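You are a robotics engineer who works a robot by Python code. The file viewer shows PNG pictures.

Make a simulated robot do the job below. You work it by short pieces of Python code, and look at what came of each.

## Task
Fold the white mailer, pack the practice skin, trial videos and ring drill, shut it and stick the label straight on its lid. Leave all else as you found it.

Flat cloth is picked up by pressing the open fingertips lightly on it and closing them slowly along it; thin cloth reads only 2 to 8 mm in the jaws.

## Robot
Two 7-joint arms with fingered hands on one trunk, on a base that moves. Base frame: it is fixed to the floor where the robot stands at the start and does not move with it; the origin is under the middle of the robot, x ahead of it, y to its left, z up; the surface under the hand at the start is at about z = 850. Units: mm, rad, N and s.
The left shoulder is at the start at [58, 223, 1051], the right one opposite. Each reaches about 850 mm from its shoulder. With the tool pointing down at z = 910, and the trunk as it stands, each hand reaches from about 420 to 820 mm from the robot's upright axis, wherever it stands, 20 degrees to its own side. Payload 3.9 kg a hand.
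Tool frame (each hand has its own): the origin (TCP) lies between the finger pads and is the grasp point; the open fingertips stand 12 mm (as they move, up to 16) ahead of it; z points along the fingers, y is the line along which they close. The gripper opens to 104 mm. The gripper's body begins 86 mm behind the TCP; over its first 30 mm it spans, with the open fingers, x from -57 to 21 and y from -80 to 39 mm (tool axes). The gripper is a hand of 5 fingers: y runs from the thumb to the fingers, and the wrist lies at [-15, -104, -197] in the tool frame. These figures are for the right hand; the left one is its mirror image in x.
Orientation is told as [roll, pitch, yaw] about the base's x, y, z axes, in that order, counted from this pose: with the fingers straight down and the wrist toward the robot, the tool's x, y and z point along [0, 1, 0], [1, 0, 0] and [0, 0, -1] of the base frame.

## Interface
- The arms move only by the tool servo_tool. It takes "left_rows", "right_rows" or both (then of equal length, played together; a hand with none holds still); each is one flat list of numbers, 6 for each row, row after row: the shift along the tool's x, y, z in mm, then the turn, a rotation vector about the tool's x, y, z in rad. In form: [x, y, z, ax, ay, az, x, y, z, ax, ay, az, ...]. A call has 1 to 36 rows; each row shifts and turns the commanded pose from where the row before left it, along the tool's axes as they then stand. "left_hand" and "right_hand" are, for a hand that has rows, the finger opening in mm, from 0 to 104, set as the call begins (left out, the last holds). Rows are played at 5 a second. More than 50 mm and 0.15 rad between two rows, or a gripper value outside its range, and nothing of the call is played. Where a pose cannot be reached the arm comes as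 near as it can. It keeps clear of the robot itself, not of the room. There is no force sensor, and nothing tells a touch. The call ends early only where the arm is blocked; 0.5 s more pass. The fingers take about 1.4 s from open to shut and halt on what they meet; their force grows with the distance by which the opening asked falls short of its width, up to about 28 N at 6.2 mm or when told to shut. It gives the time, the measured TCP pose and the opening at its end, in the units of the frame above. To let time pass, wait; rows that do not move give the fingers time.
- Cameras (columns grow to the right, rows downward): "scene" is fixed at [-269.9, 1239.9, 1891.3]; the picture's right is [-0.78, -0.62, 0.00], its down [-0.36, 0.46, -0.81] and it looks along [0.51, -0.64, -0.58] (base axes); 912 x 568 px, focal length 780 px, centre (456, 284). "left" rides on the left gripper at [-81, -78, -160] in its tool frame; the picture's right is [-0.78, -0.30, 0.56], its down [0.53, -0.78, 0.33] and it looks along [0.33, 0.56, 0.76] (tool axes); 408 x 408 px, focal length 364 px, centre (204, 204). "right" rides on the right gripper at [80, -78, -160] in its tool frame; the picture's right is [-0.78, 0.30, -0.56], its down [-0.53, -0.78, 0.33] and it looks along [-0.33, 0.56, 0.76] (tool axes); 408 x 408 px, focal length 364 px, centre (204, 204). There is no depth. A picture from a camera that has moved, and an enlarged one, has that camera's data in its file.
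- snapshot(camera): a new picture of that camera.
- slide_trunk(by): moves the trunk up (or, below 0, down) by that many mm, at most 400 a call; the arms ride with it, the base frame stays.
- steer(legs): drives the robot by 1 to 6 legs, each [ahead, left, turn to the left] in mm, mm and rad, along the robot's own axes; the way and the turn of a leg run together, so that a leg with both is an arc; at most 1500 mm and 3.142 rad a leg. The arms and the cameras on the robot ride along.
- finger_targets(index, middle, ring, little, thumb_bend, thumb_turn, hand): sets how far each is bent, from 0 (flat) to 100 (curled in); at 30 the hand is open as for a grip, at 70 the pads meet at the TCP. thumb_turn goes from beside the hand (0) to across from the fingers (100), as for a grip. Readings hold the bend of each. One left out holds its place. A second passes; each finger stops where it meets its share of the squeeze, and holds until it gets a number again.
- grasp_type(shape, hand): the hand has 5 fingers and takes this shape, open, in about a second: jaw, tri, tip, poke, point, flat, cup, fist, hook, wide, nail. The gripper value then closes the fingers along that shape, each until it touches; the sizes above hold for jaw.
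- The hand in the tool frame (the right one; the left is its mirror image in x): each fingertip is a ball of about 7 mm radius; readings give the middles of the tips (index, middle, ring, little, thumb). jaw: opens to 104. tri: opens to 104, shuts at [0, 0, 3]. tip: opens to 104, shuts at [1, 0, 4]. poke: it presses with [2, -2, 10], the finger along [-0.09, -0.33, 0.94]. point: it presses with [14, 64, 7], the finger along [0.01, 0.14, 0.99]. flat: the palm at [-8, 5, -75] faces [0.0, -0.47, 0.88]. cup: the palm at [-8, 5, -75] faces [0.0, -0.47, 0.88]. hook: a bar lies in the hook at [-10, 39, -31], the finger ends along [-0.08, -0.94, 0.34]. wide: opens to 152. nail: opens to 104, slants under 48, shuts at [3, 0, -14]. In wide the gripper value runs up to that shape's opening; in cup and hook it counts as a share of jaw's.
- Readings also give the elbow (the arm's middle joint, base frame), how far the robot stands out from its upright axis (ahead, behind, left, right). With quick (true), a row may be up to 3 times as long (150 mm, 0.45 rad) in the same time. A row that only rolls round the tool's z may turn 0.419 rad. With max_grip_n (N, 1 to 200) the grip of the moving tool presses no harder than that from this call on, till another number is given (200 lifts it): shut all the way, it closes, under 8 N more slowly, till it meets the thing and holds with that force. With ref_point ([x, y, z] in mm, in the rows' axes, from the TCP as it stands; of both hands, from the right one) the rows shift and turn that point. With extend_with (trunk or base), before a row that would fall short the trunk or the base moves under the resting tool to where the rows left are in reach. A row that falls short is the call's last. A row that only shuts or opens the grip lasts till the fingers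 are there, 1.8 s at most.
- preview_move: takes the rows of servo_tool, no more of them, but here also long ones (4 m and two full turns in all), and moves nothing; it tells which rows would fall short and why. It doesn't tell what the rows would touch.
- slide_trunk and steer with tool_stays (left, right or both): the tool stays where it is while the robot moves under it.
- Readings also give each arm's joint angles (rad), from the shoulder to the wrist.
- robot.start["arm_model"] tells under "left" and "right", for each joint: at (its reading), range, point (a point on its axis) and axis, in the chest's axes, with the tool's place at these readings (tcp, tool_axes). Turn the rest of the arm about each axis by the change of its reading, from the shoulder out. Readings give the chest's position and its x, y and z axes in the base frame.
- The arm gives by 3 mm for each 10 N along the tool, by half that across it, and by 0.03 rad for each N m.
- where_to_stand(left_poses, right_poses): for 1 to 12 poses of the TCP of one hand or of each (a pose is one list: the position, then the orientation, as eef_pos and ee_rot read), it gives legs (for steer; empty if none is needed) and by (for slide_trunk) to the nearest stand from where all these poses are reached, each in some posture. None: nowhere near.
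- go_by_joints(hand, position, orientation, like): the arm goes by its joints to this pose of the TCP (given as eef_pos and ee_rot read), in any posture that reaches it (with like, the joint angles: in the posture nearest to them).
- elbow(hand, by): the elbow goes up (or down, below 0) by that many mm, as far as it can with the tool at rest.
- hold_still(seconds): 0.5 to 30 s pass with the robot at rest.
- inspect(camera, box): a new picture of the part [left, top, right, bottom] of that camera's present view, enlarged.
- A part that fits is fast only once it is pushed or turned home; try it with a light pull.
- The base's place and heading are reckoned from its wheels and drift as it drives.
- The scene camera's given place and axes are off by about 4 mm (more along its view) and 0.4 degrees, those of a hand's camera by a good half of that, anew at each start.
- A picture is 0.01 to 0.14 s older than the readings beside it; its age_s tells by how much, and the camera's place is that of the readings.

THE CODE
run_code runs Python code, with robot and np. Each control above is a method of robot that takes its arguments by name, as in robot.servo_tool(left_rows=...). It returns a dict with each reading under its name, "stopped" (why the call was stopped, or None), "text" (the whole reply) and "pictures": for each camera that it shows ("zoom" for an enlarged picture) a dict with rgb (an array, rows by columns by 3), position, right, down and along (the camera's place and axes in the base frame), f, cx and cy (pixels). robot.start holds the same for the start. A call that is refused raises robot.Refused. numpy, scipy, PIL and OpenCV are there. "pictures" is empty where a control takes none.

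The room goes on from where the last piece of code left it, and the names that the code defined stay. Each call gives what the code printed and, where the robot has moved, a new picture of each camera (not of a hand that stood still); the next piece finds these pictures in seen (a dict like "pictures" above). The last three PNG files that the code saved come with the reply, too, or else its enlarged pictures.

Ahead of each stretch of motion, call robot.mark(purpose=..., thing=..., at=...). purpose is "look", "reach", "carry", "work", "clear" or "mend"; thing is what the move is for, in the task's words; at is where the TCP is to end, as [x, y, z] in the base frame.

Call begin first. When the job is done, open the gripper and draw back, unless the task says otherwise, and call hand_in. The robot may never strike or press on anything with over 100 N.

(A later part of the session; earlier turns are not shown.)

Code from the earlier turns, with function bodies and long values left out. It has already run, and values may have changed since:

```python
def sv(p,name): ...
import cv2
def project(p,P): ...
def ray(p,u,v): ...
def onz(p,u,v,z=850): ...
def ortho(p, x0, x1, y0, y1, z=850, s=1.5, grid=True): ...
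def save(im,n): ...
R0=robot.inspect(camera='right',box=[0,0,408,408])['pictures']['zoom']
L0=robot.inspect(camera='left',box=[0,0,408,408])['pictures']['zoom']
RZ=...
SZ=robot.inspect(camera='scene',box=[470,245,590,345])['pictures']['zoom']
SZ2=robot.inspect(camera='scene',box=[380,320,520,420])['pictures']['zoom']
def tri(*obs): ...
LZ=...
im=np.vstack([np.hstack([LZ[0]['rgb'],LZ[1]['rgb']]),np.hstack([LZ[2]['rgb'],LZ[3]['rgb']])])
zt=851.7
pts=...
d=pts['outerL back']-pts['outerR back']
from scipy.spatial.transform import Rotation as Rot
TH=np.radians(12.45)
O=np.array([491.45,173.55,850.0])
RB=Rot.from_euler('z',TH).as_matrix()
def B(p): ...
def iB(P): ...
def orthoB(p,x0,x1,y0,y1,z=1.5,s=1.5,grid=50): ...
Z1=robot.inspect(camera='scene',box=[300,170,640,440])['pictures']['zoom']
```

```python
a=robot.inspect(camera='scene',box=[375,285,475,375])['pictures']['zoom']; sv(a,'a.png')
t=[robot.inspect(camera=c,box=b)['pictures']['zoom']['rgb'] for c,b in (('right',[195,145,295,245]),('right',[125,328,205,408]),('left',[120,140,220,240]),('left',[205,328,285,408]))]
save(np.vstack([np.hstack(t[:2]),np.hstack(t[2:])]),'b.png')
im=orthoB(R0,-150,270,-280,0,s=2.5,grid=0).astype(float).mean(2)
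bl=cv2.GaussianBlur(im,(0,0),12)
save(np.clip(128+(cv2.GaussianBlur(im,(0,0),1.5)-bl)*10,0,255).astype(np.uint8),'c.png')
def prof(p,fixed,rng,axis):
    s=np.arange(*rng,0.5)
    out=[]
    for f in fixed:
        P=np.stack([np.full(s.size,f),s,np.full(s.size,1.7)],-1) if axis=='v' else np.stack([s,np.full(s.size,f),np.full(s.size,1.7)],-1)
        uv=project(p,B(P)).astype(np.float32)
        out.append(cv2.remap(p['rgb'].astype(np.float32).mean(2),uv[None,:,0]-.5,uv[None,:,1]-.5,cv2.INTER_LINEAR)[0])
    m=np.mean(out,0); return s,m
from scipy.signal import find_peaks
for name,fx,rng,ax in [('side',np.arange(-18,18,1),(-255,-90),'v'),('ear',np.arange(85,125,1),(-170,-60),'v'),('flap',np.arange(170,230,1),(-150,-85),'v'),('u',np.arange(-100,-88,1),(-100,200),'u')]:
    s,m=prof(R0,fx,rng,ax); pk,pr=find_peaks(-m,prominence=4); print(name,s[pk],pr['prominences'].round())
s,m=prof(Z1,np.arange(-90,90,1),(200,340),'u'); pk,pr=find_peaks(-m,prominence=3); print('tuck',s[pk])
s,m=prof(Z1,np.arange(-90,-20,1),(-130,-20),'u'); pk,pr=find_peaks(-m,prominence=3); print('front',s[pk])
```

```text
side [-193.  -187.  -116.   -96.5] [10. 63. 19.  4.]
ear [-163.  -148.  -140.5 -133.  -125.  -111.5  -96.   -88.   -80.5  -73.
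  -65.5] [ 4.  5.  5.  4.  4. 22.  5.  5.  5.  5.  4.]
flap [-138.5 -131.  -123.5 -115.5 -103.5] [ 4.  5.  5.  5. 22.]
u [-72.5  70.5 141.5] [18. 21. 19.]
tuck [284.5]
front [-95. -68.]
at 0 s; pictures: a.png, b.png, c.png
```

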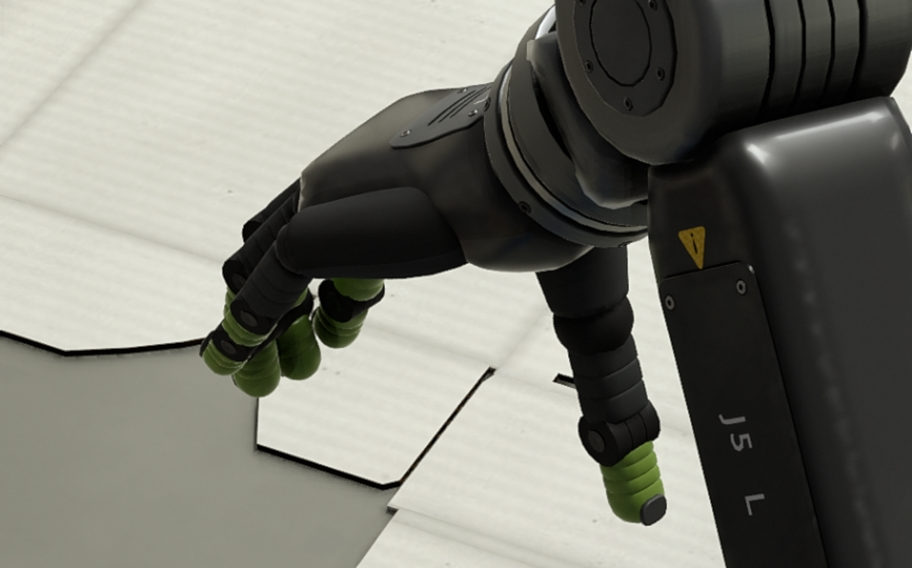

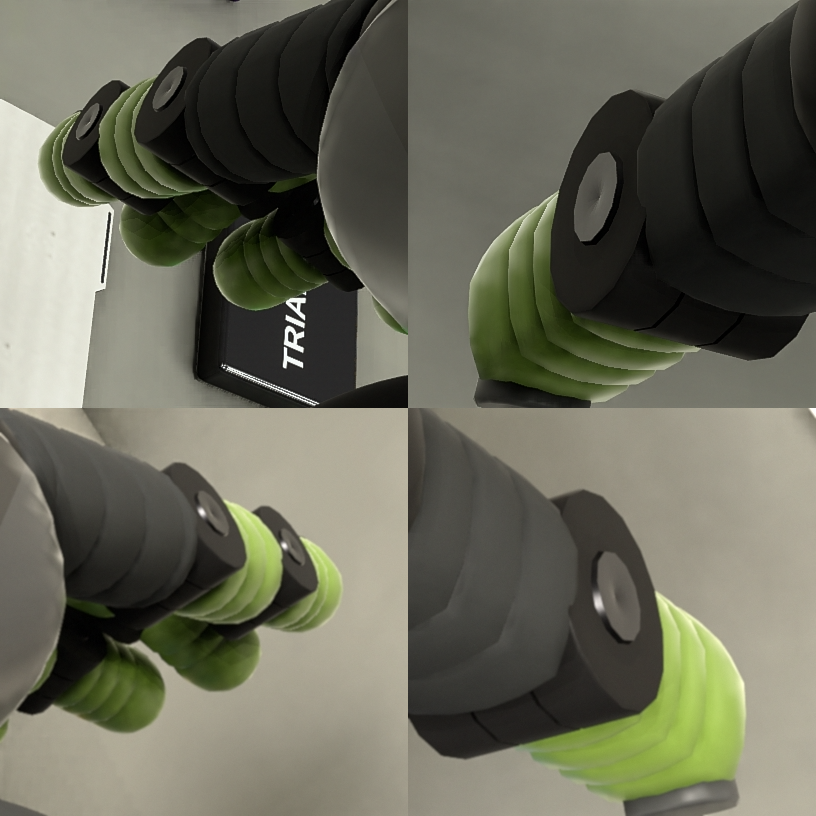

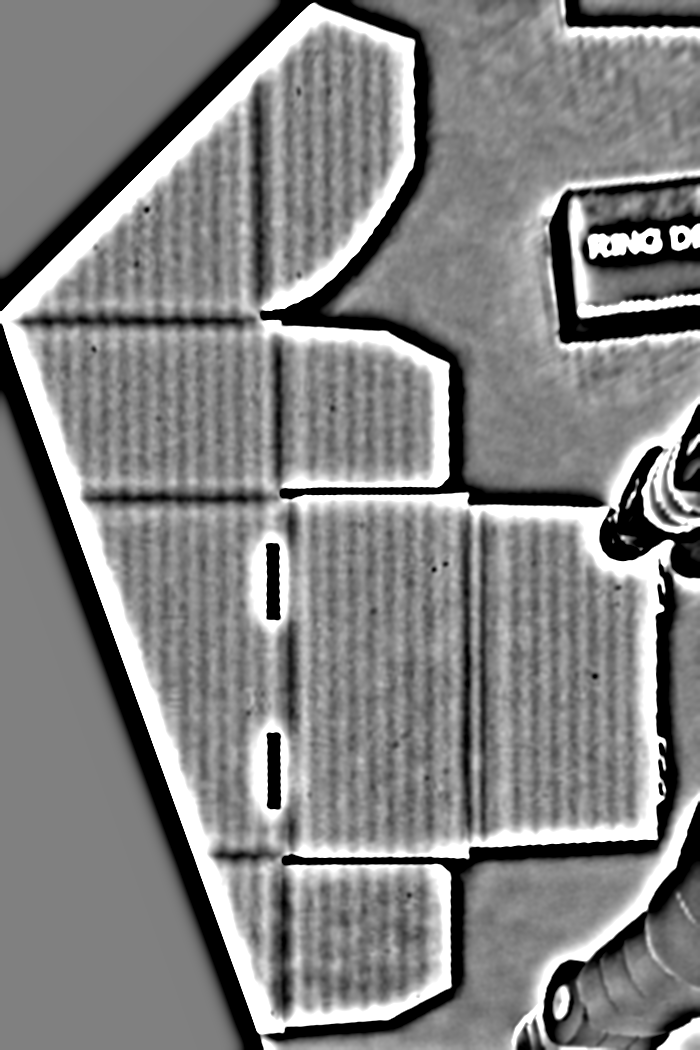

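```python
lib=r'''
import numpy as np, cv2
from scipy.spatial.transform import Rotation as Rot, Slerp
from scipy.optimize import least_squares
R00=np.array([[0,1,0],[1,0,0],[0,0,-1]],float).T
def rpy2R(r): return Rot.from_euler('xyz',r).as_matrix()@R00
def R2rpy(R): return Rot.from_matrix(R@R00.T).as_euler('xyz')
def rx(d): return Rot.from_euler('x',d,degrees=True).as_matrix()
def ry(d): return Rot.from_euler('y',d,degrees=True).as_matrix()
def rz(d): return Rot.from_euler('z',d,degrees=True).as_matrix()
def ori(yaw=0,tilt=0,roll=0):
    # box-frame orientation: yaw about up; tilt>0 swings the fingers forward (wrist lower); roll about the heading
    return RB@rz(yaw)@rx(roll)@ry(-tilt)@R00
AM=robot.start['arm_model']
def rod(a,t):
    K=np.array([[0,-a[2],a[1]],[a[2],0,-a[0]],[-a[1],a[0],0]]); return np.eye(3)+np.sin(t)*K+(1-np.cos(t))*K@K
_AM={h:(np.array(AM[h]['at']),np.array(AM[h]['point']),np.array(AM[h]['axis'])/np.linalg.norm(AM[h]['axis'],axis=1)[:,None],np.array(AM[h]['tcp']),np.array(AM[h]['tool_axes']).T,np.array(AM[h]['range'])) for h in AM}
def fk(h,q,chest=None):
    at,pt,ax,tcp,TA,_=_AM[h]
    cp,cR=chest if chest is not None else (np.array(ST['chest position']),np.array(ST['chest axes']).T)
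    R=cR.copy();t=cp.copy();J=[];A=[]
    for i in range(7):
        J.append(R@pt[i]+t);A.append(R@ax[i])
        Ri=rod(ax[i],q[i]-at[i]); t=t+R@(pt[i]-Ri@pt[i]); R=R@Ri
    return R@tcp+t,R@TA,np.array(J),np.array(A)
def ik(h,p,R,q0=None,chest=None,w=3.0):
    rg=_AM[h][5]; q0=np.array(ST[h+'_joint angles']) if q0 is None else np.array(q0)
    mid=rg.mean(1);half=(rg[:,1]-rg[:,0])/2
    def f(q):
        P,Q,J,A=fk(h,q,chest)
        return np.r_[P-p,300*Rot.from_matrix(Q@R.T).as_rotvec(),w*0.3*(q-q0),w*((q-mid)/half)**4]
    s=least_squares(f,np.clip(q0,rg[:,0]+.03,rg[:,1]-.03),bounds=(rg[:,0]+.02,rg[:,1]-.02))
    r=f(s.x); return s.x,np.linalg.norm(r[:6]),fk(h,s.x,chest)[2]
'''
ST=dict(robot.start)
exec(lib)
for h in ('left','right'):
    P,Q,J,A=fk(h,ST[h+'_joint angles']); print(P.round(1),ST[h+'_eef_pos'],R2rpy(Q).round(3)); print(J.round(0))
cp=np.array(ST['chest position']);cR=np.array(ST['chest axes']).T
tests=[('left',(-10,60,5),(-45,0,0)),('left',(-10,60,5),(-80,0,0)),('left',(0,270,5),(-90,10,0)),('left',(-90,240,5),(0,10,0)),('left',(100,190,5),(-90,10,0)),('left',(280,60,5),(0,0,0)),
('right',(-130,-50,5),(0,10,0)),('right',(-10,-60,5),(60,0,0)),('right',(0,-270,5),(90,10,0)),('right',(-90,-240,5),(0,10,0)),('right',(100,-190,5),(90,10,0)),('right',(0,-100,140),(90,0,0)),('right',(0,-100,40),(-90,0,0))]
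for dz in (0,100,200):
    print(dz)
    for h,p,o in tests:
        q,e,J=ik(h,B(p),ori(*o),chest=(cp+[0,0,dz],cR)); print(h,p,o,q.round(2),round(e,1),'elbow',iB(J[3]).round())
```

```text
[443.7 413.8 963.7] [445.4, 416.1, 961.2] [ 0.002 -0.001 -0.   ]
[[  58.  154. 1051.]
 [  58.  223. 1051.]
 [  84.  309. 1011.]
 [ 159.  512.  932.]
 [ 225.  496. 1004.]
 [ 339.  428. 1161.]
 [ 372.  429. 1117.]]
[435.3  -9.8 987.3] [436.4, -8.1, 987.2] [-0.001 -0.     0.001]
[[  58. -154. 1051.]
 [  58. -223. 1051.]
 [ 150. -255. 1061.]
 [ 371. -311. 1093.]
 [ 371. -218. 1126.]
 [ 331.  -25. 1185.]
 [ 364.  -25. 1141.]]
0
left (-10, 60, 5) (-45, 0, 0) [ 0.91  1.01 -0.55  2.14  1.18 -1.38  0.27] 0.0 elbow [-221.  379.   79.]
left (-10, 60, 5) (-80, 0, 0) [ 0.99  0.97 -0.57  1.9   1.58 -1.43 -0.47] 0.0 elbow [-205.  366.   81.]
left (0, 270, 5) (-90, 10, 0) [ 0.66  1.26 -0.23  1.42  2.06 -1.62 -1.31] 0.0 elbow [-281.  431.  118.]
left (-90, 240, 5) (0, 10, 0) [-0.35  0.97  0.77  2.49  0.88 -1.41  0.62] 18.1 elbow [-425.  430.   44.]
left (100, 190, 5) (-90, 10, 0) [ 1.2   0.94 -0.63  1.09  1.87 -1.64 -1.28] 0.0 elbow [-179.  354.  112.]
left (280, 60, 5) (0, 0, 0) [ 1.41  0.35 -0.61  0.84  0.49 -1.31  0.39] 0.0 elbow [-97. 175. 117.]
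right (-130, -50, 5) (0, 10, 0) [ 2.06 -0.02 -1.85  2.16 -2.21  1.51 -1.06] 0.0 elbow [-199. -335.  300.]
right (-10, -60, 5) (60, 0, 0) [ 1.86  0.23 -1.72  1.59 -1.57  0.81 -2.98] 11.9 elbow [-207. -417.  236.]
right (0, -270, 5) (90, 10, 0) [ 2.13  0.35 -2.55  1.2  -2.84 -1.07 -1.93] 47.9 elbow [-243. -457.  304.]
right (-90, -240, 5) (0, 10, 0) [ 1.79  0.73 -1.7   2.33 -2.44  1.37 -1.63] 0.1 elbow [-301. -547.  210.]
right (100, -190, 5) (90, 10, 0) [ 1.91 -0.01 -2.55  0.54 -2.84 -1.31 -1.73] 17.8 elbow [-188. -350.  241.]
right (0, -100, 140) (90, 0, 0) [ 1.98  0.33 -1.48  1.85 -1.57  1.   -2.98] 156.5 elbow [-228. -445.  277.]
right (0, -100, 40) (-90, 0, 0) [ 2.06 -0.34 -1.96  0.96 -1.4   1.9  -0.63] 0.1 elbow [-199. -231.  289.]
100
left (-10, 60, 5) (-45, 0, 0) [ 0.57  0.9  -0.44  2.08  0.96 -1.26  0.14] 0.0 elbow [-261.  365.  114.]
left (-10, 60, 5) (-80, 0, 0) [ 0.71  0.88 -0.49  1.85  1.41 -1.33 -0.62] 0.0 elbow [-236.  355.  125.]
left (0, 270, 5) (-90, 10, 0) [ 0.48  1.12 -0.16  1.35  1.93 -1.56 -1.46] 0.0 elbow [-288.  415.  169.]
left (-90, 240, 5) (0, 10, 0) [-0.31  0.52  0.53  2.46  0.52 -1.31  0.31] 0.1 elbow [-486.  332.   44.]
left (100, 190, 5) (-90, 10, 0) [ 1.    0.85 -0.51  1.    1.75 -1.58 -1.44] 0.0 elbow [-187.  337.  163.]
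left (280, 60, 5) (0, 0, 0) [ 1.26  0.31 -0.56  0.76  0.41 -1.12  0.38] 0.0 elbow [-112.  166.  172.]
right (-130, -50, 5) (0, 10, 0) [ 1.79 -0.06 -2.03  2.08 -2.5   1.54 -1.01] 0.0 elbow [-182. -326.  309.]
right (-10, -60, 5) (60, 0, 0) [ 1.83  0.15 -2.    1.53 -1.58  0.51 -2.98] 7.0 elbow [-198. -396.  321.]
right (0, -270, 5) (90, 10, 0) [ 1.93  0.34 -2.55  1.15 -2.84 -0.96 -2.08] 40.8 elbow [-228. -458.  343.]
right (-90, -240, 5) (0, 10, 0) [ 1.52  0.71 -1.8   2.25 -2.77  1.31 -1.57] 0.1 elbow [-303. -542.  241.]
right (100, -190, 5) (90, 10, 0) [ 1.72 -0.02 -2.55  0.46 -2.84 -1.22 -1.85] 24.1 elbow [-186. -347.  277.]
right (0, -100, 140) (90, 0, 0) [ 2.36 -0.06 -2.55  1.3  -2.84 -0.85 -1.59] 12.7 elbow [-233. -323.  476.]
right (0, -100, 40) (-90, 0, 0) [ 1.8  -0.34 -1.93  0.94 -1.63  1.86 -0.56] 0.1 elbow [-186. -234.  312.]
200
left (-10, 60, 5) (-45, 0, 0) [ 0.36  0.74 -0.39  1.93  0.8  -1.1  -0.04] 0.0 elbow [-302.  339.  162.]
left (-10, 60, 5) (-80, 0, 0) [ 0.52  0.75 -0.44  1.7   1.28 -1.24 -0.81] 0.0 elbow [-266.  331.  177.]
left (0, 270, 5) (-90, 10, 0) [ 0.45  0.96 -0.18  1.16  1.79 -1.52 -1.65] 0.0 elbow [-285.  386.  222.]
left (-90, 240, 5) (0, 10, 0) [-0.36  0.34  0.4   2.25  0.38 -0.99  0.16] 0.0 elbow [-524.  286.  128.]
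left (100, 190, 5) (-90, 10, 0) [ 0.92  0.69 -0.4   0.75  1.59 -1.53 -1.68] 0.0 elbow [-183.  299.  226.]
left (280, 60, 5) (0, 0, 0) [ 1.24  0.21 -0.57  0.42  0.39 -0.81  0.34] 0.1 elbow [-115.  135.  262.]
right (-130, -50, 5) (0, 10, 0) [ 1.54 -0.08 -2.18  1.9  -2.75  1.49 -0.99] 0.1 elbow [-190. -320.  326.]
right (-10, -60, 5) (60, 0, 0) [ 1.72  0.04 -2.22  1.37 -1.58  0.28 -2.98] 6.3 elbow [-188. -361.  382.]
right (0, -270, 5) (90, 10, 0) [ 1.7   0.28 -2.55  0.96 -2.84 -0.95 -2.18] 28.5 elbow [-217. -441.  371.]
right (-90, -240, 5) (0, 10, 0) [ 1.89  0.22 -2.55  2.04 -2.84  1.08 -0.82] 20.9 elbow [-209. -423.  433.]
right (100, -190, 5) (90, 10, 0) [ 1.5  -0.05 -2.55  0.3  -2.84 -1.17 -1.96] 35.8 elbow [-197. -333.  307.]
right (0, -100, 140) (90, 0, 0) [ 2.15 -0.05 -2.55  1.33 -2.84 -0.66 -1.73] 23.3 elbow [-205. -334.  517.]
right (0, -100, 40) (-90, 0, 0) [ 1.5  -0.38 -1.86  0.77 -1.94  1.81 -0.6 ] 0.1 elbow [-198. -221.  326.]
at 0 s; pictures: none, as the robot has not moved
```

```python
qR=[0.9,0.8,-0.4,1.9,1.1,-1.5,0.4]
for dz in (100,150,200):
    print(dz)
    for h,p,o in tests+[('right',(170,-270,10),(0,0,0)),('right',(-60,-330,10),(90,0,0)),('right',(270,-290,80),(0,45,90)),('right',(270,-290,80),(0,45,-90))]:
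        if h=='left': continue
        q,e,J=ik(h,B(p),ori(*o),q0=qR,chest=(cp+[0,0,dz],cR)); print(h,p,o,q.round(2),round(e,1),'elbow',iB(J[3]).round())
a=robot.inspect(camera='scene',box=[380,175,480,255])['pictures']['zoom']; sv(a,'a.png'); LBs=a
b=robot.inspect(camera='right',box=[200,0,350,150])['pictures']['zoom']; save(cv2.resize(b['rgb'],None,fx=2,fy=2,interpolation=cv2.INTER_CUBIC),'b.png'); LBr=b
c=robot.inspect(camera='scene',box=[445,215,595,280])['pictures']['zoom']; sv(c,'c.png'); ITs=c
```

```text
100
right (-130, -50, 5) (0, 10, 0) [ 0.51 -0.08 -1.09  2.08 -0.37 -1.76  0.75] 0.1 elbow [-384. -276.   -2.]
right (-10, -60, 5) (60, 0, 0) [ 1.19  0.15 -1.14  1.5   1.06 -1.18 -0.12] 0.0 elbow [-239. -385.  138.]
right (0, -270, 5) (90, 10, 0) [ 1.17  0.44 -0.87  1.16  1.71 -1.48 -1.28] 0.0 elbow [-279. -472.  149.]
right (-90, -240, 5) (0, 10, 0) [ 0.77  0.59 -0.97  2.25  0.22 -1.5   0.94] 0.0 elbow [-380. -495.   76.]
right (100, -190, 5) (90, 10, 0) [ 1.48 -0.11 -0.65  0.16  1.43 -1.48 -1.66] 4.1 elbow [-188. -314.  235.]
right (0, -100, 140) (90, 0, 0) [ 1.53  0.15 -1.09  1.26  1.66 -1.44 -0.74] 0.0 elbow [-202. -393.  241.]
right (0, -100, 40) (-90, 0, 0) [ 1.77 -0.33 -1.88  0.94  1.45 -1.89  2.58] 0.1 elbow [-186. -237.  304.]
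right (170, -270, 10) (0, 0, 0) [ 1.33  0.14 -0.98  0.92  0.66 -1.11  0.45] 0.0 elbow [-218. -387.  180.]
right (-60, -330, 10) (90, 0, 0) [ 1.16  0.69 -0.96  1.47  1.7  -1.47 -1.16] 0.0 elbow [-329. -533.  167.]
right (270, -290, 80) (0, 45, 90) [ 1.21  0.14 -1.08  0.57  1.01  0.23  1.52] 0.1 elbow [-234. -384.  145.]
right (270, -290, 80) (0, 45, -90) [ 1.32  0.01 -1.43  0.7  -0.68 -0.66  0.39] 0.0 elbow [-211. -343.  172.]
150
right (-130, -50, 5) (0, 10, 0) [ 0.48 -0.   -1.14  2.   -0.37 -1.63  0.86] 0.0 elbow [-400. -299.   41.]
right (-10, -60, 5) (60, 0, 0) [ 1.09  0.14 -1.14  1.43  1.   -1.11 -0.19] 0.0 elbow [-254. -377.  161.]
right (0, -270, 5) (90, 10, 0) [ 1.1   0.39 -0.84  1.07  1.65 -1.45 -1.38] 0.0 elbow [-284. -458.  177.]
right (-90, -240, 5) (0, 10, 0) [ 0.54  0.51 -0.85  2.17  0.07 -1.38  0.8 ] 0.0 elbow [-424. -464.   84.]
right (100, -190, 5) (90, 10, 0) [ 1.41 -0.12 -0.62  0.14  1.39 -1.42 -1.73] 13.1 elbow [-193. -311.  263.]
right (0, -100, 140) (90, 0, 0) [ 1.42  0.15 -1.09  1.27  1.59 -1.4  -0.78] 0.0 elbow [-210. -392.  259.]
right (0, -100, 40) (-90, 0, 0) [ 1.61 -0.34 -1.82  0.87  1.26 -1.88  2.56] 0.1 elbow [-189. -234.  307.]
right (170, -270, 10) (0, 0, 0) [ 1.27  0.11 -0.99  0.83  0.63 -1.    0.43] 0.0 elbow [-223. -376.  212.]
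right (-60, -330, 10) (90, 0, 0) [ 1.07  0.65 -0.93  1.41  1.63 -1.43 -1.24] 0.0 elbow [-335. -522.  191.]
right (270, -290, 80) (0, 45, 90) [ 1.24 -0.03 -1.15  0.15  0.68  0.45  1.92] 5.1 elbow [-218. -329.  202.]
right (270, -290, 80) (0, 45, -90) [ 1.29 -0.11 -1.54  0.42 -0.86 -0.61  0.69] 0.2 elbow [-212. -303.  210.]
200
right (-130, -50, 5) (0, 10, 0) [ 0.46  0.06 -1.19  1.9  -0.39 -1.49  0.96] 0.0 elbow [-410. -315.   88.]
right (-10, -60, 5) (60, 0, 0) [ 1.02  0.12 -1.14  1.34  0.96 -1.03 -0.28] 0.0 elbow [-268. -367.  190.]
right (0, -270, 5) (90, 10, 0) [ 1.04  0.33 -0.81  0.94  1.59 -1.43 -1.5 ] 0.0 elbow [-285. -439.  210.]
right (-90, -240, 5) (0, 10, 0) [ 0.42  0.47 -0.81  2.06 -0.02 -1.23  0.76] 0.0 elbow [-453. -446.  115.]
right (100, -190, 5) (90, 10, 0) [ 1.34 -0.12 -0.61  0.13  1.37 -1.34 -1.8 ] 25.1 elbow [-200. -310.  290.]
right (0, -100, 140) (90, 0, 0) [ 1.33  0.14 -1.09  1.24  1.52 -1.36 -0.84] 0.0 elbow [-219. -387.  278.]
right (0, -100, 40) (-90, 0, 0) [ 1.43 -0.36 -1.71  0.76  1.02 -1.87  2.51] 0.1 elbow [-202. -223.  308.]
right (170, -270, 10) (0, 0, 0) [ 1.23  0.06 -1.02  0.69  0.63 -0.86  0.4 ] 0.0 elbow [-225. -360.  250.]
right (-60, -330, 10) (90, 0, 0) [ 0.98  0.6  -0.9   1.32  1.57 -1.4  -1.33] 0.0 elbow [-339. -507.  217.]
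right (270, -290, 80) (0, 45, 90) [ 1.18 -0.04 -1.11  0.13  0.68  0.48  1.86] 26.6 elbow [-227. -323.  236.]
right (270, -290, 80) (0, 45, -90) [ 1.23 -0.23 -1.65  0.14 -1.05 -0.56  1.01] 14.4 elbow [-221. -262.  247.]
at 0 s; pictures: a.png, b.png, c.png
```

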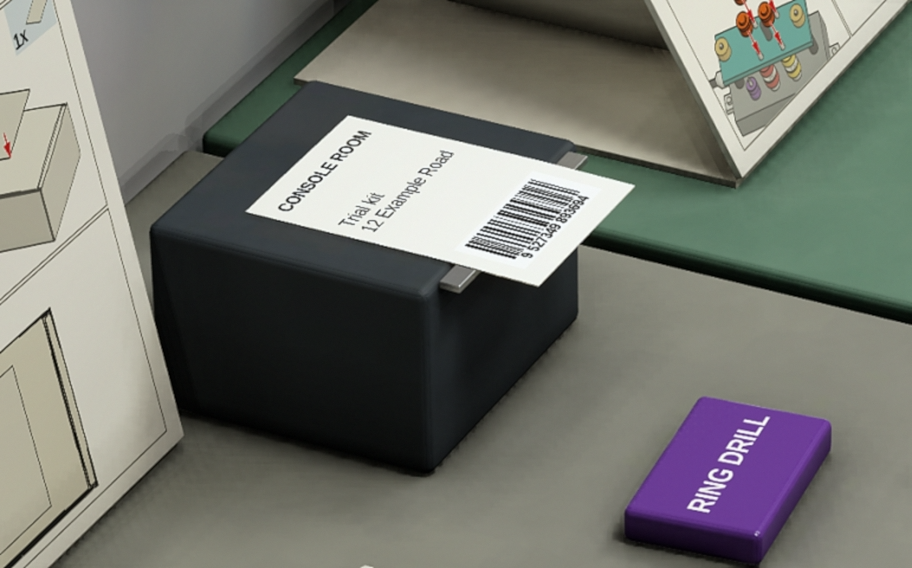

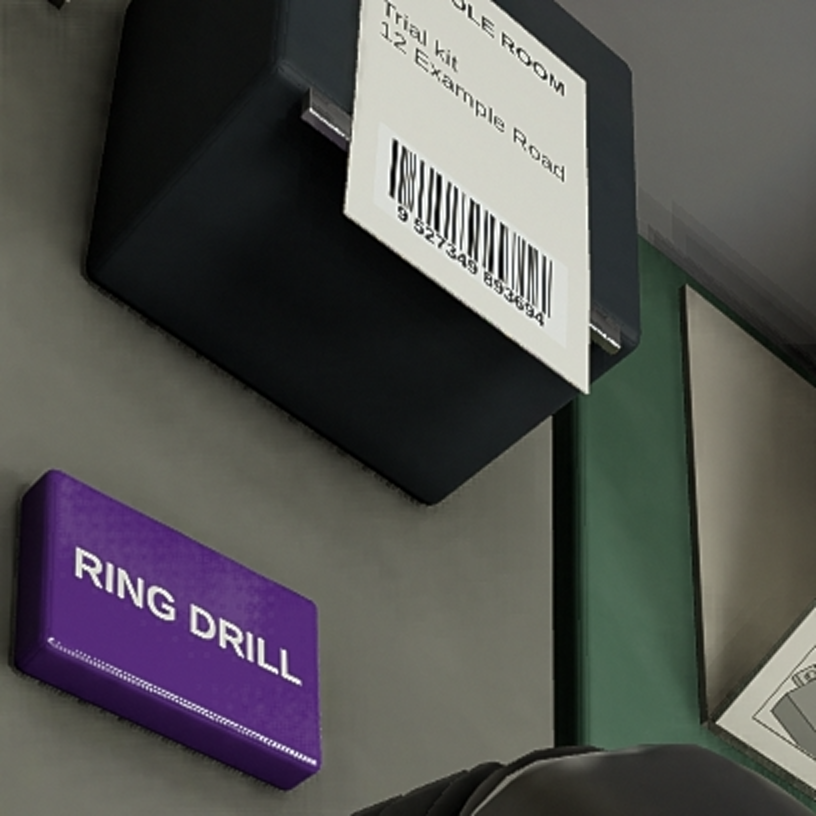

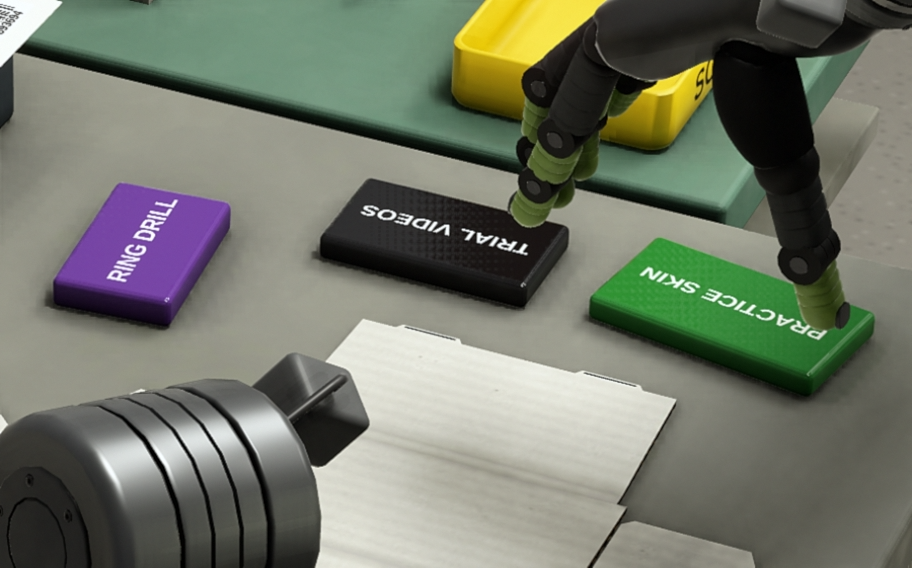

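```python
corr=[('right',(RZ[3],729-408,772-408),(SZ,605,123)),('right',(RZ[3],436-408,721-408),(SZ,558,222)),('right',(RZ[1],93,599-408),(SZ,441,313)),('right',(RZ[1],140,465-408),(SZ,371,294)),
('left',(LZ[2],62,561-408),(SZ2,167,397)),('left',(LZ[3],647-408,811-408),(SZ2,519,514)),('left',(LZ[0],304,296),(SZ2,253,258)),('left',(LZ[1],630-408,150),(SZ2,346,131)),('left',(LZ[0],191,128),(SZ2,134,201))]
corr3=[('right',(LBr,344/2,212/2),(LBs,540,286)),('right',(LBr,588/2,393/2),(LBs,635,185)),('right',(LBr,586/2,78/2),(LBs,349,115))]
def adj(p,d):
    q=dict(p);R=Rot.from_rotvec(d[3:]).as_matrix()
    q['position']=p['position']+d[:3]
    for k in('right','down','along'): q[k]=R@p[k]
    return q
def res(x):
    ds={'scene':x[:6],'right':x[6:12],'left':x[12:18]};z=x[18];r=[]
    for h,a,b in corr:
        r+=list((onz(adj(a[0],ds[h]),a[1],a[2],z)-onz(adj(b[0],ds['scene']),b[1],b[2],z))[:2]/0.4)
    for h,a,b in corr3:
        pa,pb=adj(a[0],ds[h]),adj(b[0],ds['scene']);n=np.cross(ray(pa,*a[1:]),ray(pb,*b[1:]));n/=np.linalg.norm(n)
        r.append(n@(pa['position']-pb['position'])/0.4)
    r+=list(x[:3]/3.5)+list(x[3:6]/0.005)+list(x[6:9]/1.5)+list(x[9:12]/0.003)+list(x[12:15]/1.5)+list(x[15:18]/0.003)+[(z-851.6)/3]
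    return np.array(r)
s=least_squares(res,np.r_[np.zeros(18),851.6]);print(s.x.round(4));print(res(s.x).round(1))
print(np.sqrt(np.diag(np.linalg.inv(s.jac.T@s.jac))).round(3))
dS=s.x[:6]
for h,a,b in corr: print(iB(onz(adj(b[0],dS),b[1],b[2],s.x[18])).round(1))
for h,a,b in corr3: print('label',iB(tri((adj(a[0],s.x[6:12]),a[1],a[2]),(adj(b[0],dS),b[1],b[2]))[0]).round(1))
lib2=r'''
T=1.6
def _m(P,s): return [(u,s*v) for u,v in P]
PAN={}
def _add(n,par,poly,hp,ax): PAN[n]=(par,np.array([(u,v,T) for u,v in poly],float),np.array(hp+(T/2,),float),np.array(ax,float))
_add('bottom',None,[(-71.5,-116),(-71.5,116),(71.5,116),(71.5,-116)],(0,0),(0,0,1))
_add('front','bottom',[(-71.5,-113),(-71.5,113),(-143,113),(-143,10),(-136,7),(-133,0),(-136,-7),(-143,-10),(-143,-113)],(-71.5,0),(0,1,0))
_add('back','bottom',[(71.5,-113),(71.5,113),(142,113),(142,-113)],(71.5,0),(0,-1,0))
_add('lid','back',[(142,-105),(142,105),(282,105),(282,-105)],(142,0),(0,-1,0))
_add('tuck','lid',[(282,-101),(282,101),(330,100),(343,94),(349,80),(349,-80),(343,-94),(330,-100)],(282,0),(0,-1,0))
ear=[(75,111.5),(75,176),(79,180),(124.5,180),(137.5,155),(140,111.5)]
for s,n in((1,'L'),(-1,'R')):
    _add('earB'+n,'back',_m(ear,s),(0,s*111.5),(s,0,0))
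    _add('earF'+n,'front',_m([(-u,v) for u,v in ear],s),(0,s*111.5),(s,0,0))
    _add('flap'+n,'lid',_m([(145,103.5),(146,113),(151,124),(162,138),(180,153),(205,166),(254,166),(277,103.5)],s),(0,s*103.5),(s,0,0))
    _add('side'+n,'bottom',_m([(-72.5,116),(-72.5,187),(72.5,187),(72.5,116)],s),(0,s*116),(s,0,0))
    _add('ridge'+n,'side'+n,_m([(-68.5,187),(-68.5,193),(68.5,193),(68.5,187)],s),(0,s*187),(s,0,0))
    _add('inner'+n,'ridge'+n,_m([(-68.5,193),(-65.5,262.5),(-51,262.5),(-49,266),(-26,266),(-24,262.5),(24,262.5),(26,266),(49,266),(51,262.5),(65.5,262.5),(68.5,193)],s),(0,s*193),(s,0,0))
def ptf(n,A):
    par,poly,hp,ax=PAN[n]
    if par is None:
        return rz(A.get('yaw',0))@ry(A.get('pitch',0))@rx(A.get('roll',0)),np.array([A.get('du',0),A.get('dv',0),A.get('dw',0)],float)
    R,t=ptf(par,A);Q=rod(ax,np.radians(A.get(n,0)))
    return R@Q,t+R@(hp-Q@hp)
def ppt(n,A,uv,w=T):
    R,t=ptf(n,A);return R@np.array([uv[0],uv[1],w])+t
def ppoly(n,A):
    R,t=ptf(n,A);return PAN[n][1]@R.T+t
def overlay(p,A,names=None,k=1):
    im=cv2.resize(p['rgb'],None,fx=k,fy=k,interpolation=cv2.INTER_CUBIC) if k!=1 else p['rgb'].copy()
    for n in (names or PAN):
        P=B(ppoly(n,A))
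        if ((P-p['position'])@p['along']).min()<20: continue
        uv=project(p,P)*k-0.5
        cv2.polylines(im,[np.round(uv*16).astype(np.int32)],True,(255,0,0),1,cv2.LINE_AA,4)
    return im
def scene(box):
    return adj(robot.inspect(camera='scene',box=box)['pictures']['zoom'],dS)
'''
exec(lib2)
save(overlay(adj(Z1,dS),{}),'a.png'); save(np.hstack([overlay(R0,{},k=2),overlay(L0,{},k=2)]),'b.png')
```

```text
[ 1.338300e+00  1.274500e+00 -1.108000e+00  7.000000e-04 -2.000000e-03
 -5.300000e-03  6.923000e-01 -4.300000e-01 -7.607000e-01  3.000000e-04
 -2.700000e-03 -2.000000e-03 -9.381000e-01  1.959000e-01  8.897000e-01
 -2.000000e-04 -2.000000e-03  4.700000e-03  8.518974e+02]
[ 0.5 -0.6 -0.  -1.  -0.7  1.   0.3  0.4  0.8 -1.  -0.5  1.3  1.3 -1.
 -0.1  0.6 -1.2  0.1  0.1  1.1 -0.5  0.4  0.4 -0.3  0.1 -0.4 -1.1  0.5
 -0.3 -0.5  0.1 -0.9 -0.7 -0.6  0.1  0.6 -0.1 -0.7  1.6  0.1]
[2.903e+00 3.015e+00 3.054e+00 2.000e-03 2.000e-03 2.000e-03 1.218e+00
 1.268e+00 1.148e+00 3.000e-03 2.000e-03 2.000e-03 1.179e+00 1.160e+00
 1.123e+00 3.000e-03 3.000e-03 2.000e-03 1.309e+00]
[ -65.1 -262.6    1.9]
[ -72.  -187.8    1.9]
[ -51.9 -110.6    1.9]
[ -22.6 -110.4    1.9]
[ 64.8 264.    1.9]
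[-66.3 262.6   1.9]
[ 71.9 189.3   1.9]
[ 74.  113.6   1.9]
[124.5 180.7   1.9]
label [ 228.6 -249.7   74. ]
label [ 229.4 -326.1   73.8]
label [ 342.5 -324.7   75.9]
at 0 s; pictures: a.png, b.png
```

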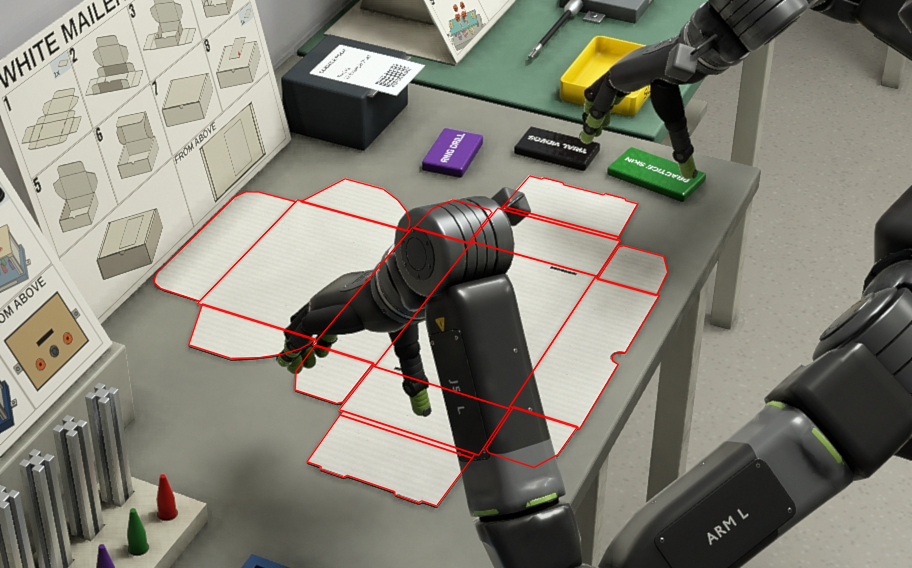

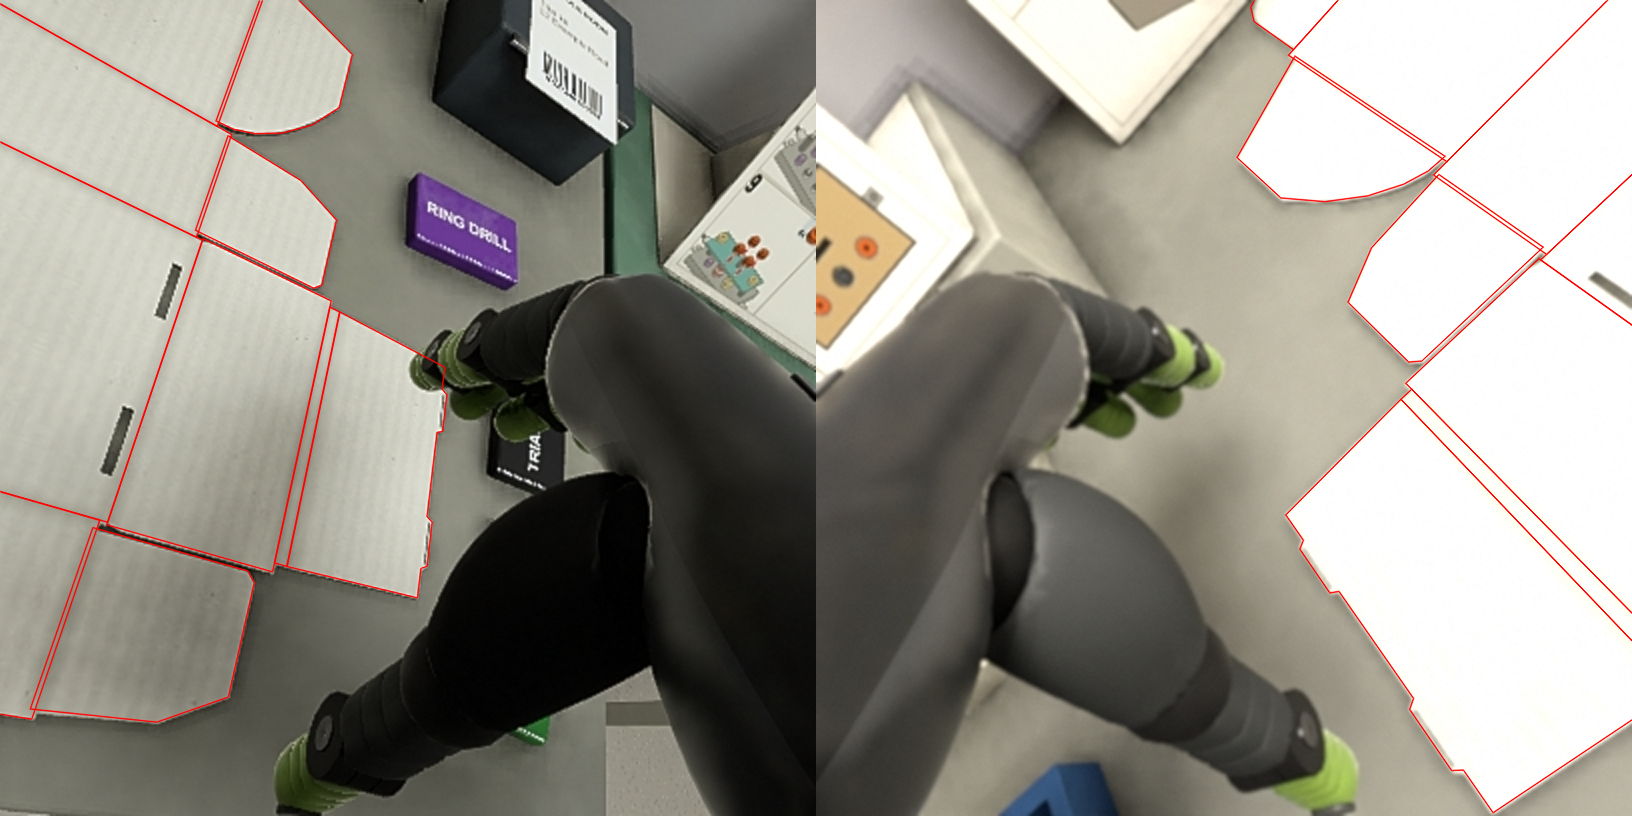

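```python
lib3=r'''
def upd(r,show=True):
    for k,v in r.items():
        if k not in('pictures',): ST[k]=v
    if r.get('stopped'): print('STOPPED:',r['stopped'])
    if show: rep()
    return r
def meas(h): return np.array(ST[h+'_eef_pos'],float),rpy2R(ST[h+'_ee_rot'])
def tips(h):
    p,R=meas(h); return iB(p+np.array(ST[h+'_fingertips'])@R.T)
def rep():
    print('t',ST['t'])
    for h in('left','right'):
        p,R=meas(h); s=''
        if h in CMD: s=' err '+str(((p-CMD[h][0])@RB).round(1))+' '+str((Rot.from_matrix(R@CMD[h][1].T).as_rotvec(degrees=True)@RB).round(1))
        print(h,iB(p).round(1),ST[h+'_shape'],ST[h+'_width'],s,'q',np.round(ST[h+'_joint angles'],2),'elb',iB(ST[h+'_elbow']).round())
def sync(h=None):
    for k in ([h] if h else ['left','right']): CMD[k]=meas(k)
'''
CMD={}
exec(lib3)
robot.mark(purpose='reach',thing='white mailer',at=[345,502,1091])
r=upd(robot.slide_trunk(by=130)); print(r['text'])
r=upd(robot.steer(legs=[[0,0,0.219]])); print(r['text'])
```

```text
t 2.1
left [  7.5 247.4 240.9] jaw 103.7  q [ 0.74  1.14 -0.11  1.92  1.15 -1.68  0.36] elb [-284.  419.  248.]
right [ -92.2 -164.4  265.9] jaw 103.5  q [ 1.83  0.37 -1.41  1.94 -1.93  1.7  -1.63] elb [-275. -449.  417.]
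t: 2.1
left_eef_pos: [445.4, 416.7, 1090.9]
left_ee_rot: [0.0, 0.001, -0.001]
left_width: 103.7
left_shape: jaw
left_bend: [30.0, 30.0, 30.0, 30.0, 30.0, 97.0]
left_fingertips: [[-5.9, 58.0, 3.0], [11.0, 58.9, 5.1], [27.9, 59.8, -0.4], [43.5, 57.2, -19.7], [-0.5, -58.8, 2.4]]
left_joint angles: [0.737, 1.138, -0.113, 1.922, 1.148, -1.677, 0.363]
left_elbow: [124.3, 521.5, 1097.7]
right_eef_pos: [436.9, -6.9, 1115.9]
right_ee_rot: [0.0, 0.0, 0.001]
right_width: 103.5
right_shape: jaw
right_bend: [30.0, 30.0, 30.0, 30.0, 30.0, 97.0]
right_fingertips: [[6.1, 57.8, 2.9], [-11.4, 58.1, 4.1], [-27.7, 59.2, -0.3], [-42.8, 56.7, -19.0], [-0.1, -59.3, 2.3]]
right_joint angles: [1.833, 0.374, -1.414, 1.937, -1.93, 1.702, -1.632]
right_elbow: [319.8, -324.0, 1266.6]
trunk travel left (down, up): [-305.0, 86.0]
robot x, y, heading: [-0.1, -0.3, -0.002]
stands out: [522.0, 364.0, 597.0, 383.0]
chest position: [-21.7, 3.0, 1190.3]
chest axes: [[0.9996, -0.0001, -0.03], [0.0, 1.0, -0.0018], [0.03, 0.0018, 0.9995]]
t 3.5
left [-73.3 351.1 242. ] jaw 103.8  q [ 0.74  1.14 -0.11  1.92  1.15 -1.68  0.37] elb [-393.  455.  246.]
right [-79.4 -71.6 266. ] jaw 103.5  q [ 1.83  0.37 -1.41  1.94 -1.93  1.7  -1.63] elb [-194. -386.  416.]
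t: 3.5
left_eef_pos: [344.2, 500.6, 1092.0]
left_ee_rot: [0.002, -0.001, 0.219]
left_width: 103.8
left_shape: jaw
left_bend: [30.0, 30.0, 30.0, 30.0, 30.0, 97.0]
left_fingertips: [[-5.9, 58.0, 3.0], [11.0, 58.9, 5.1], [27.9, 59.8, -0.4], [43.5, 57.2, -19.7], [-0.5, -58.8, 2.4]]
left_joint angles: [0.74, 1.138, -0.113, 1.923, 1.148, -1.679, 0.367]
left_elbow: [9.2, 533.5, 1095.7]
right_eef_pos: [429.4, 86.5, 1116.0]
right_ee_rot: [0.0, -0.002, 0.22]
right_width: 103.5
right_shape: jaw
right_bend: [30.0, 30.0, 30.0, 30.0, 30.0, 97.0]
right_fingertips: [[6.1, 57.8, 2.9], [-11.4, 58.1, 4.1], [-27.7, 59.2, -0.3], [-42.8, 56.7, -19.0], [-0.1, -59.3, 2.3]]
right_joint angles: [1.834, 0.374, -1.414, 1.937, -1.93, 1.703, -1.632]
right_elbow: [384.9, -245.7, 1266.2]
trunk travel left (down, up): [-305.0, 87.0]
robot x, y, heading: [-1.3, -0.5, 0.216]
stands out: [522.0, 364.0, 596.0, 384.0]
chest position: [-20.5, -3.6, 1190.6]
chest axes: [[0.9757, 0.2172, -0.03], [-0.2173, 0.9761, -0.0013], [0.029, 0.0077, 0.9996]]
at 3 s; pictures: scene, right, left
```

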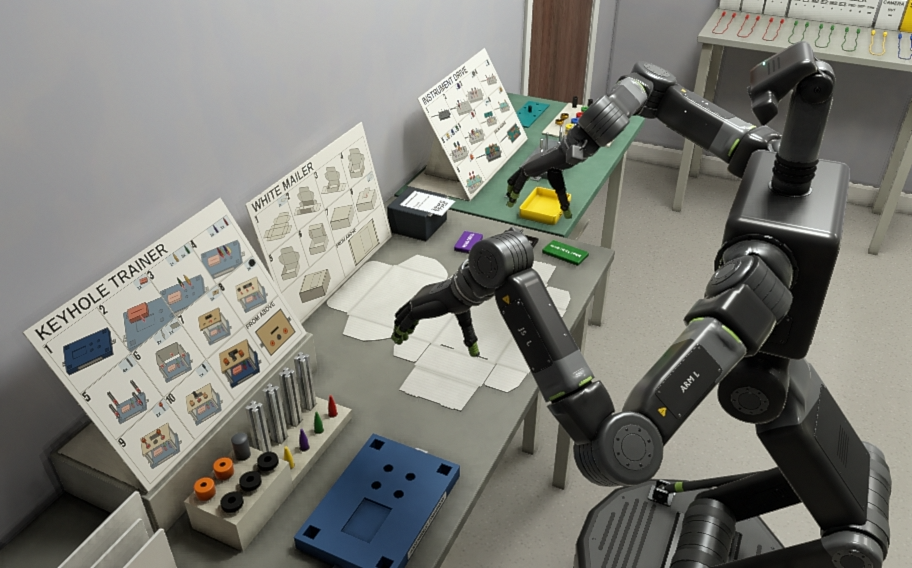

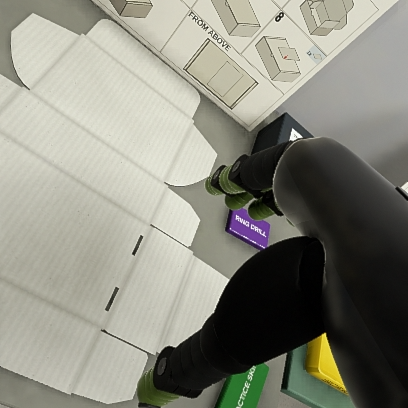

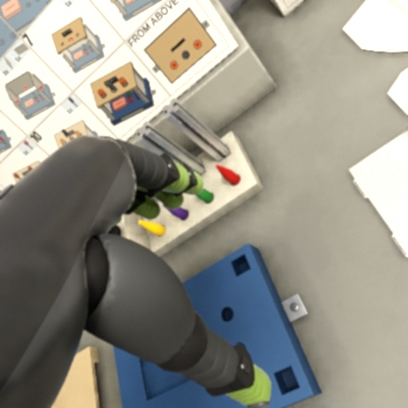

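```python
save(np.hstack([overlay(seen['right'],{},k=2),overlay(seen['left'],{},k=2)]),'a.png')
a=robot.inspect(camera='right',box=[170,0,330,130])['pictures']['zoom']; save(cv2.resize(a['rgb'],None,fx=2,fy=2,interpolation=cv2.INTER_CUBIC),'b.png')
q0=np.array(ST['right_joint angles'])
q1,e,J=ik('right',B((-125,-60,90)),ori(10,10,0),q0=[0.7,0.5,-0.6,2.1,0.6,-1.5,0.5]);print(q1.round(2),e,iB(J[3]))
for s in np.linspace(0,1,9):
    P,Q,J,A=fk('right',q0+(q1-q0)*s);print(iB(P).round(),iB(J[5]).round(),iB(J[3]).round())
q1,e,J=ik('right',B((-125,-60,90)),ori(10,10,0));print(q1.round(2),e,iB(J[3]))
```

```text
[ 1.27  0.4  -1.54  2.22  0.44 -1.69  1.53] 0.04175921802898805 [-206.33194216 -396.17151536  239.94134088]
[-82. -74. 267.] [-187.  -89.  464.] [-196. -388.  415.]
[-164.   25.  244.] [-188.  -89.  435.] [-192. -389.  393.]
[-233.   93.  284.] [-191.  -89.  407.] [-189. -390.  371.]
[-245.  127.  350.] [-197.  -90.  380.] [-188. -391.  349.]
[-198.  130.  386.] [-205.  -91.  354.] [-189. -392.  327.]
[-129.  111.  362.] [-216.  -92.  329.] [-191. -393.  305.]
[-81.  73. 283.] [-228.  -94.  306.] [-194. -394.  283.]
[-79.  15. 179.] [-242.  -96.  285.] [-200. -395.  261.]
[-125.  -60.   90.] [-257.  -99.  266.] [-206. -396.  240.]
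[ 1.73  0.32 -1.97  2.22 -2.5   1.44 -1.2 ] 0.05181197754975543 [-184.20647323 -371.90542172  374.65581984]
at 3 s; pictures: a.png, b.png
```

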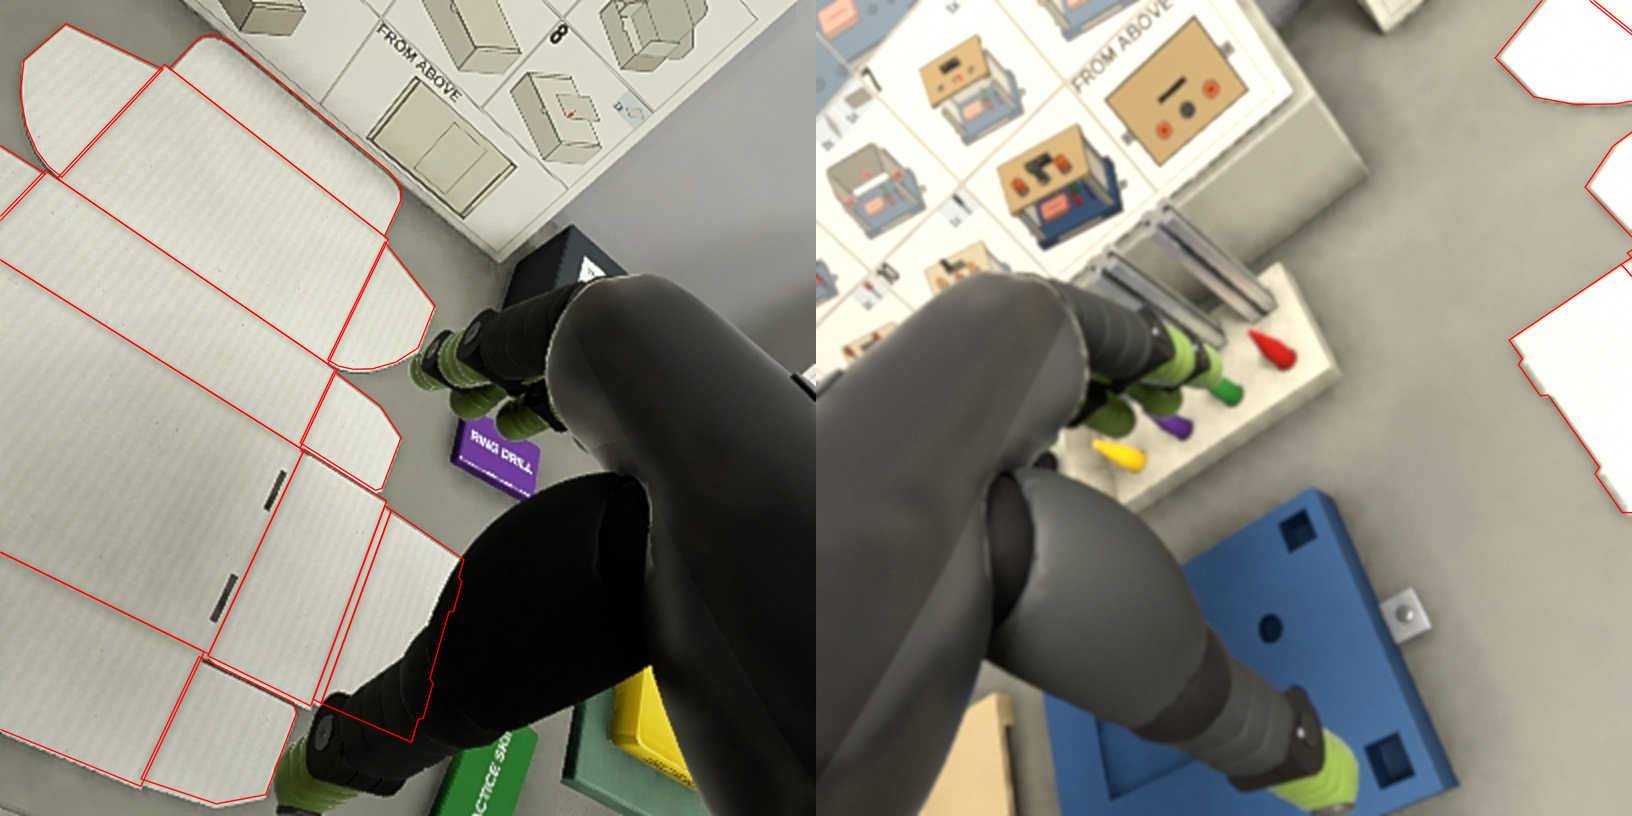

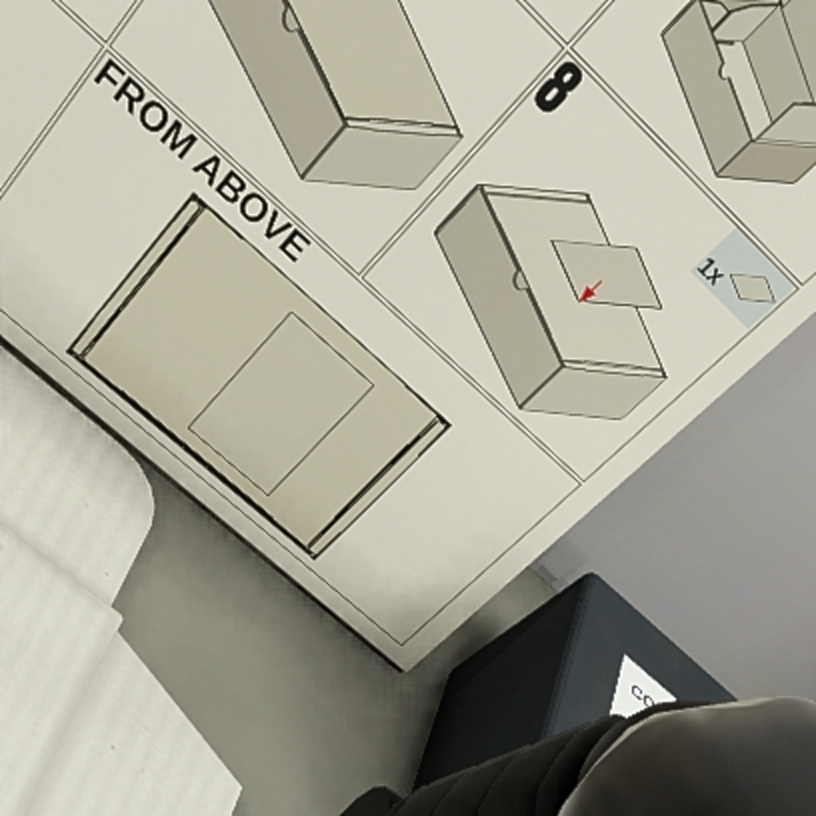

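```python
p=B((-125,-55,70));R=ori(5,10,0)
robot.mark(purpose='reach',thing='white mailer front wall',at=p.round().tolist())
try:
    r=upd(robot.go_by_joints(hand='right',position=p.tolist(),orientation=R2rpy(R).tolist(),like=[1.1,0.4,-1.35,2.2,0.35,-1.68,1.35])); print(r['text'])
    r=upd(robot.grasp_type(shape='nail',hand='right')); print(ST['right_fingertips'],ST['right_bend'])
except robot.Refused as e: print('refused',e)
```

```text
t 9.6
left [-72.5 353.2 241.3] jaw 103.8  q [ 0.74  1.14 -0.11  1.92  1.15 -1.68  0.37] elb [-393.  455.  246.]
right [-125.5  -54.    70. ] jaw 104.0  q [ 1.08  0.34 -1.44  2.19  0.29 -1.8   1.47] elb [-224. -378.  186.]
t: 9.6
left_eef_pos: [344.5, 502.8, 1091.3]
left_ee_rot: [0.0, -0.001, 0.219]
left_width: 103.8
left_shape: jaw
left_bend: [30.0, 30.0, 30.0, 30.0, 30.0, 97.0]
left_fingertips: [[-5.9, 58.0, 3.0], [11.0, 58.9, 5.1], [27.9, 59.8, -0.4], [43.5, 57.2, -19.7], [-0.5, -58.8, 2.4]]
left_joint angles: [0.738, 1.138, -0.113, 1.923, 1.148, -1.677, 0.367]
left_elbow: [9.2, 533.5, 1095.7]
right_eef_pos: [380.5, 93.8, 920.0]
right_ee_rot: [-0.001, -0.178, 0.303]
right_width: 104.0
right_shape: jaw
right_bend: [30.0, 30.0, 30.0, 30.0, 30.0, 97.0]
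right_fingertips: [[6.1, 57.8, 2.9], [-11.4, 58.1, 4.1], [-28.1, 59.8, 0.2], [-42.8, 56.7, -19.0], [-0.1, -59.3, 2.3]]
right_joint angles: [1.077, 0.344, -1.435, 2.187, 0.286, -1.799, 1.468]
right_elbow: [354.1, -243.7, 1036.5]
trunk travel left (down, up): [-305.0, 87.0]
robot x, y, heading: [-1.3, -0.4, 0.214]
stands out: [521.0, 364.0, 597.0, 377.0]
chest position: [-21.8, -3.1, 1190.5]
chest axes: [[0.9758, 0.2168, -0.0291], [-0.217, 0.9762, -0.0017], [0.0281, 0.008, 0.9996]]
t 10.5
left [-72.5 353.2 241.4] jaw 103.8  q [ 0.74  1.14 -0.11  1.92  1.15 -1.68  0.37] elb [-393.  455.  246.]
right [-125.4  -54.2   70. ] nail 103.8  q [ 1.08  0.34 -1.44  2.19  0.29 -1.8   1.47] elb [-224. -378.  186.]
[[-0.5, 57.8, 3.1], [-9.6, -3.3, -43.1], [-25.5, -6.6, -49.7], [-37.4, -8.4, -57.3], [-0.1, -59.3, 2.3]] [30.0, 90.0, 92.0, 93.0, 30.0, 97.0]
at 11 s; pictures: scene, right
```

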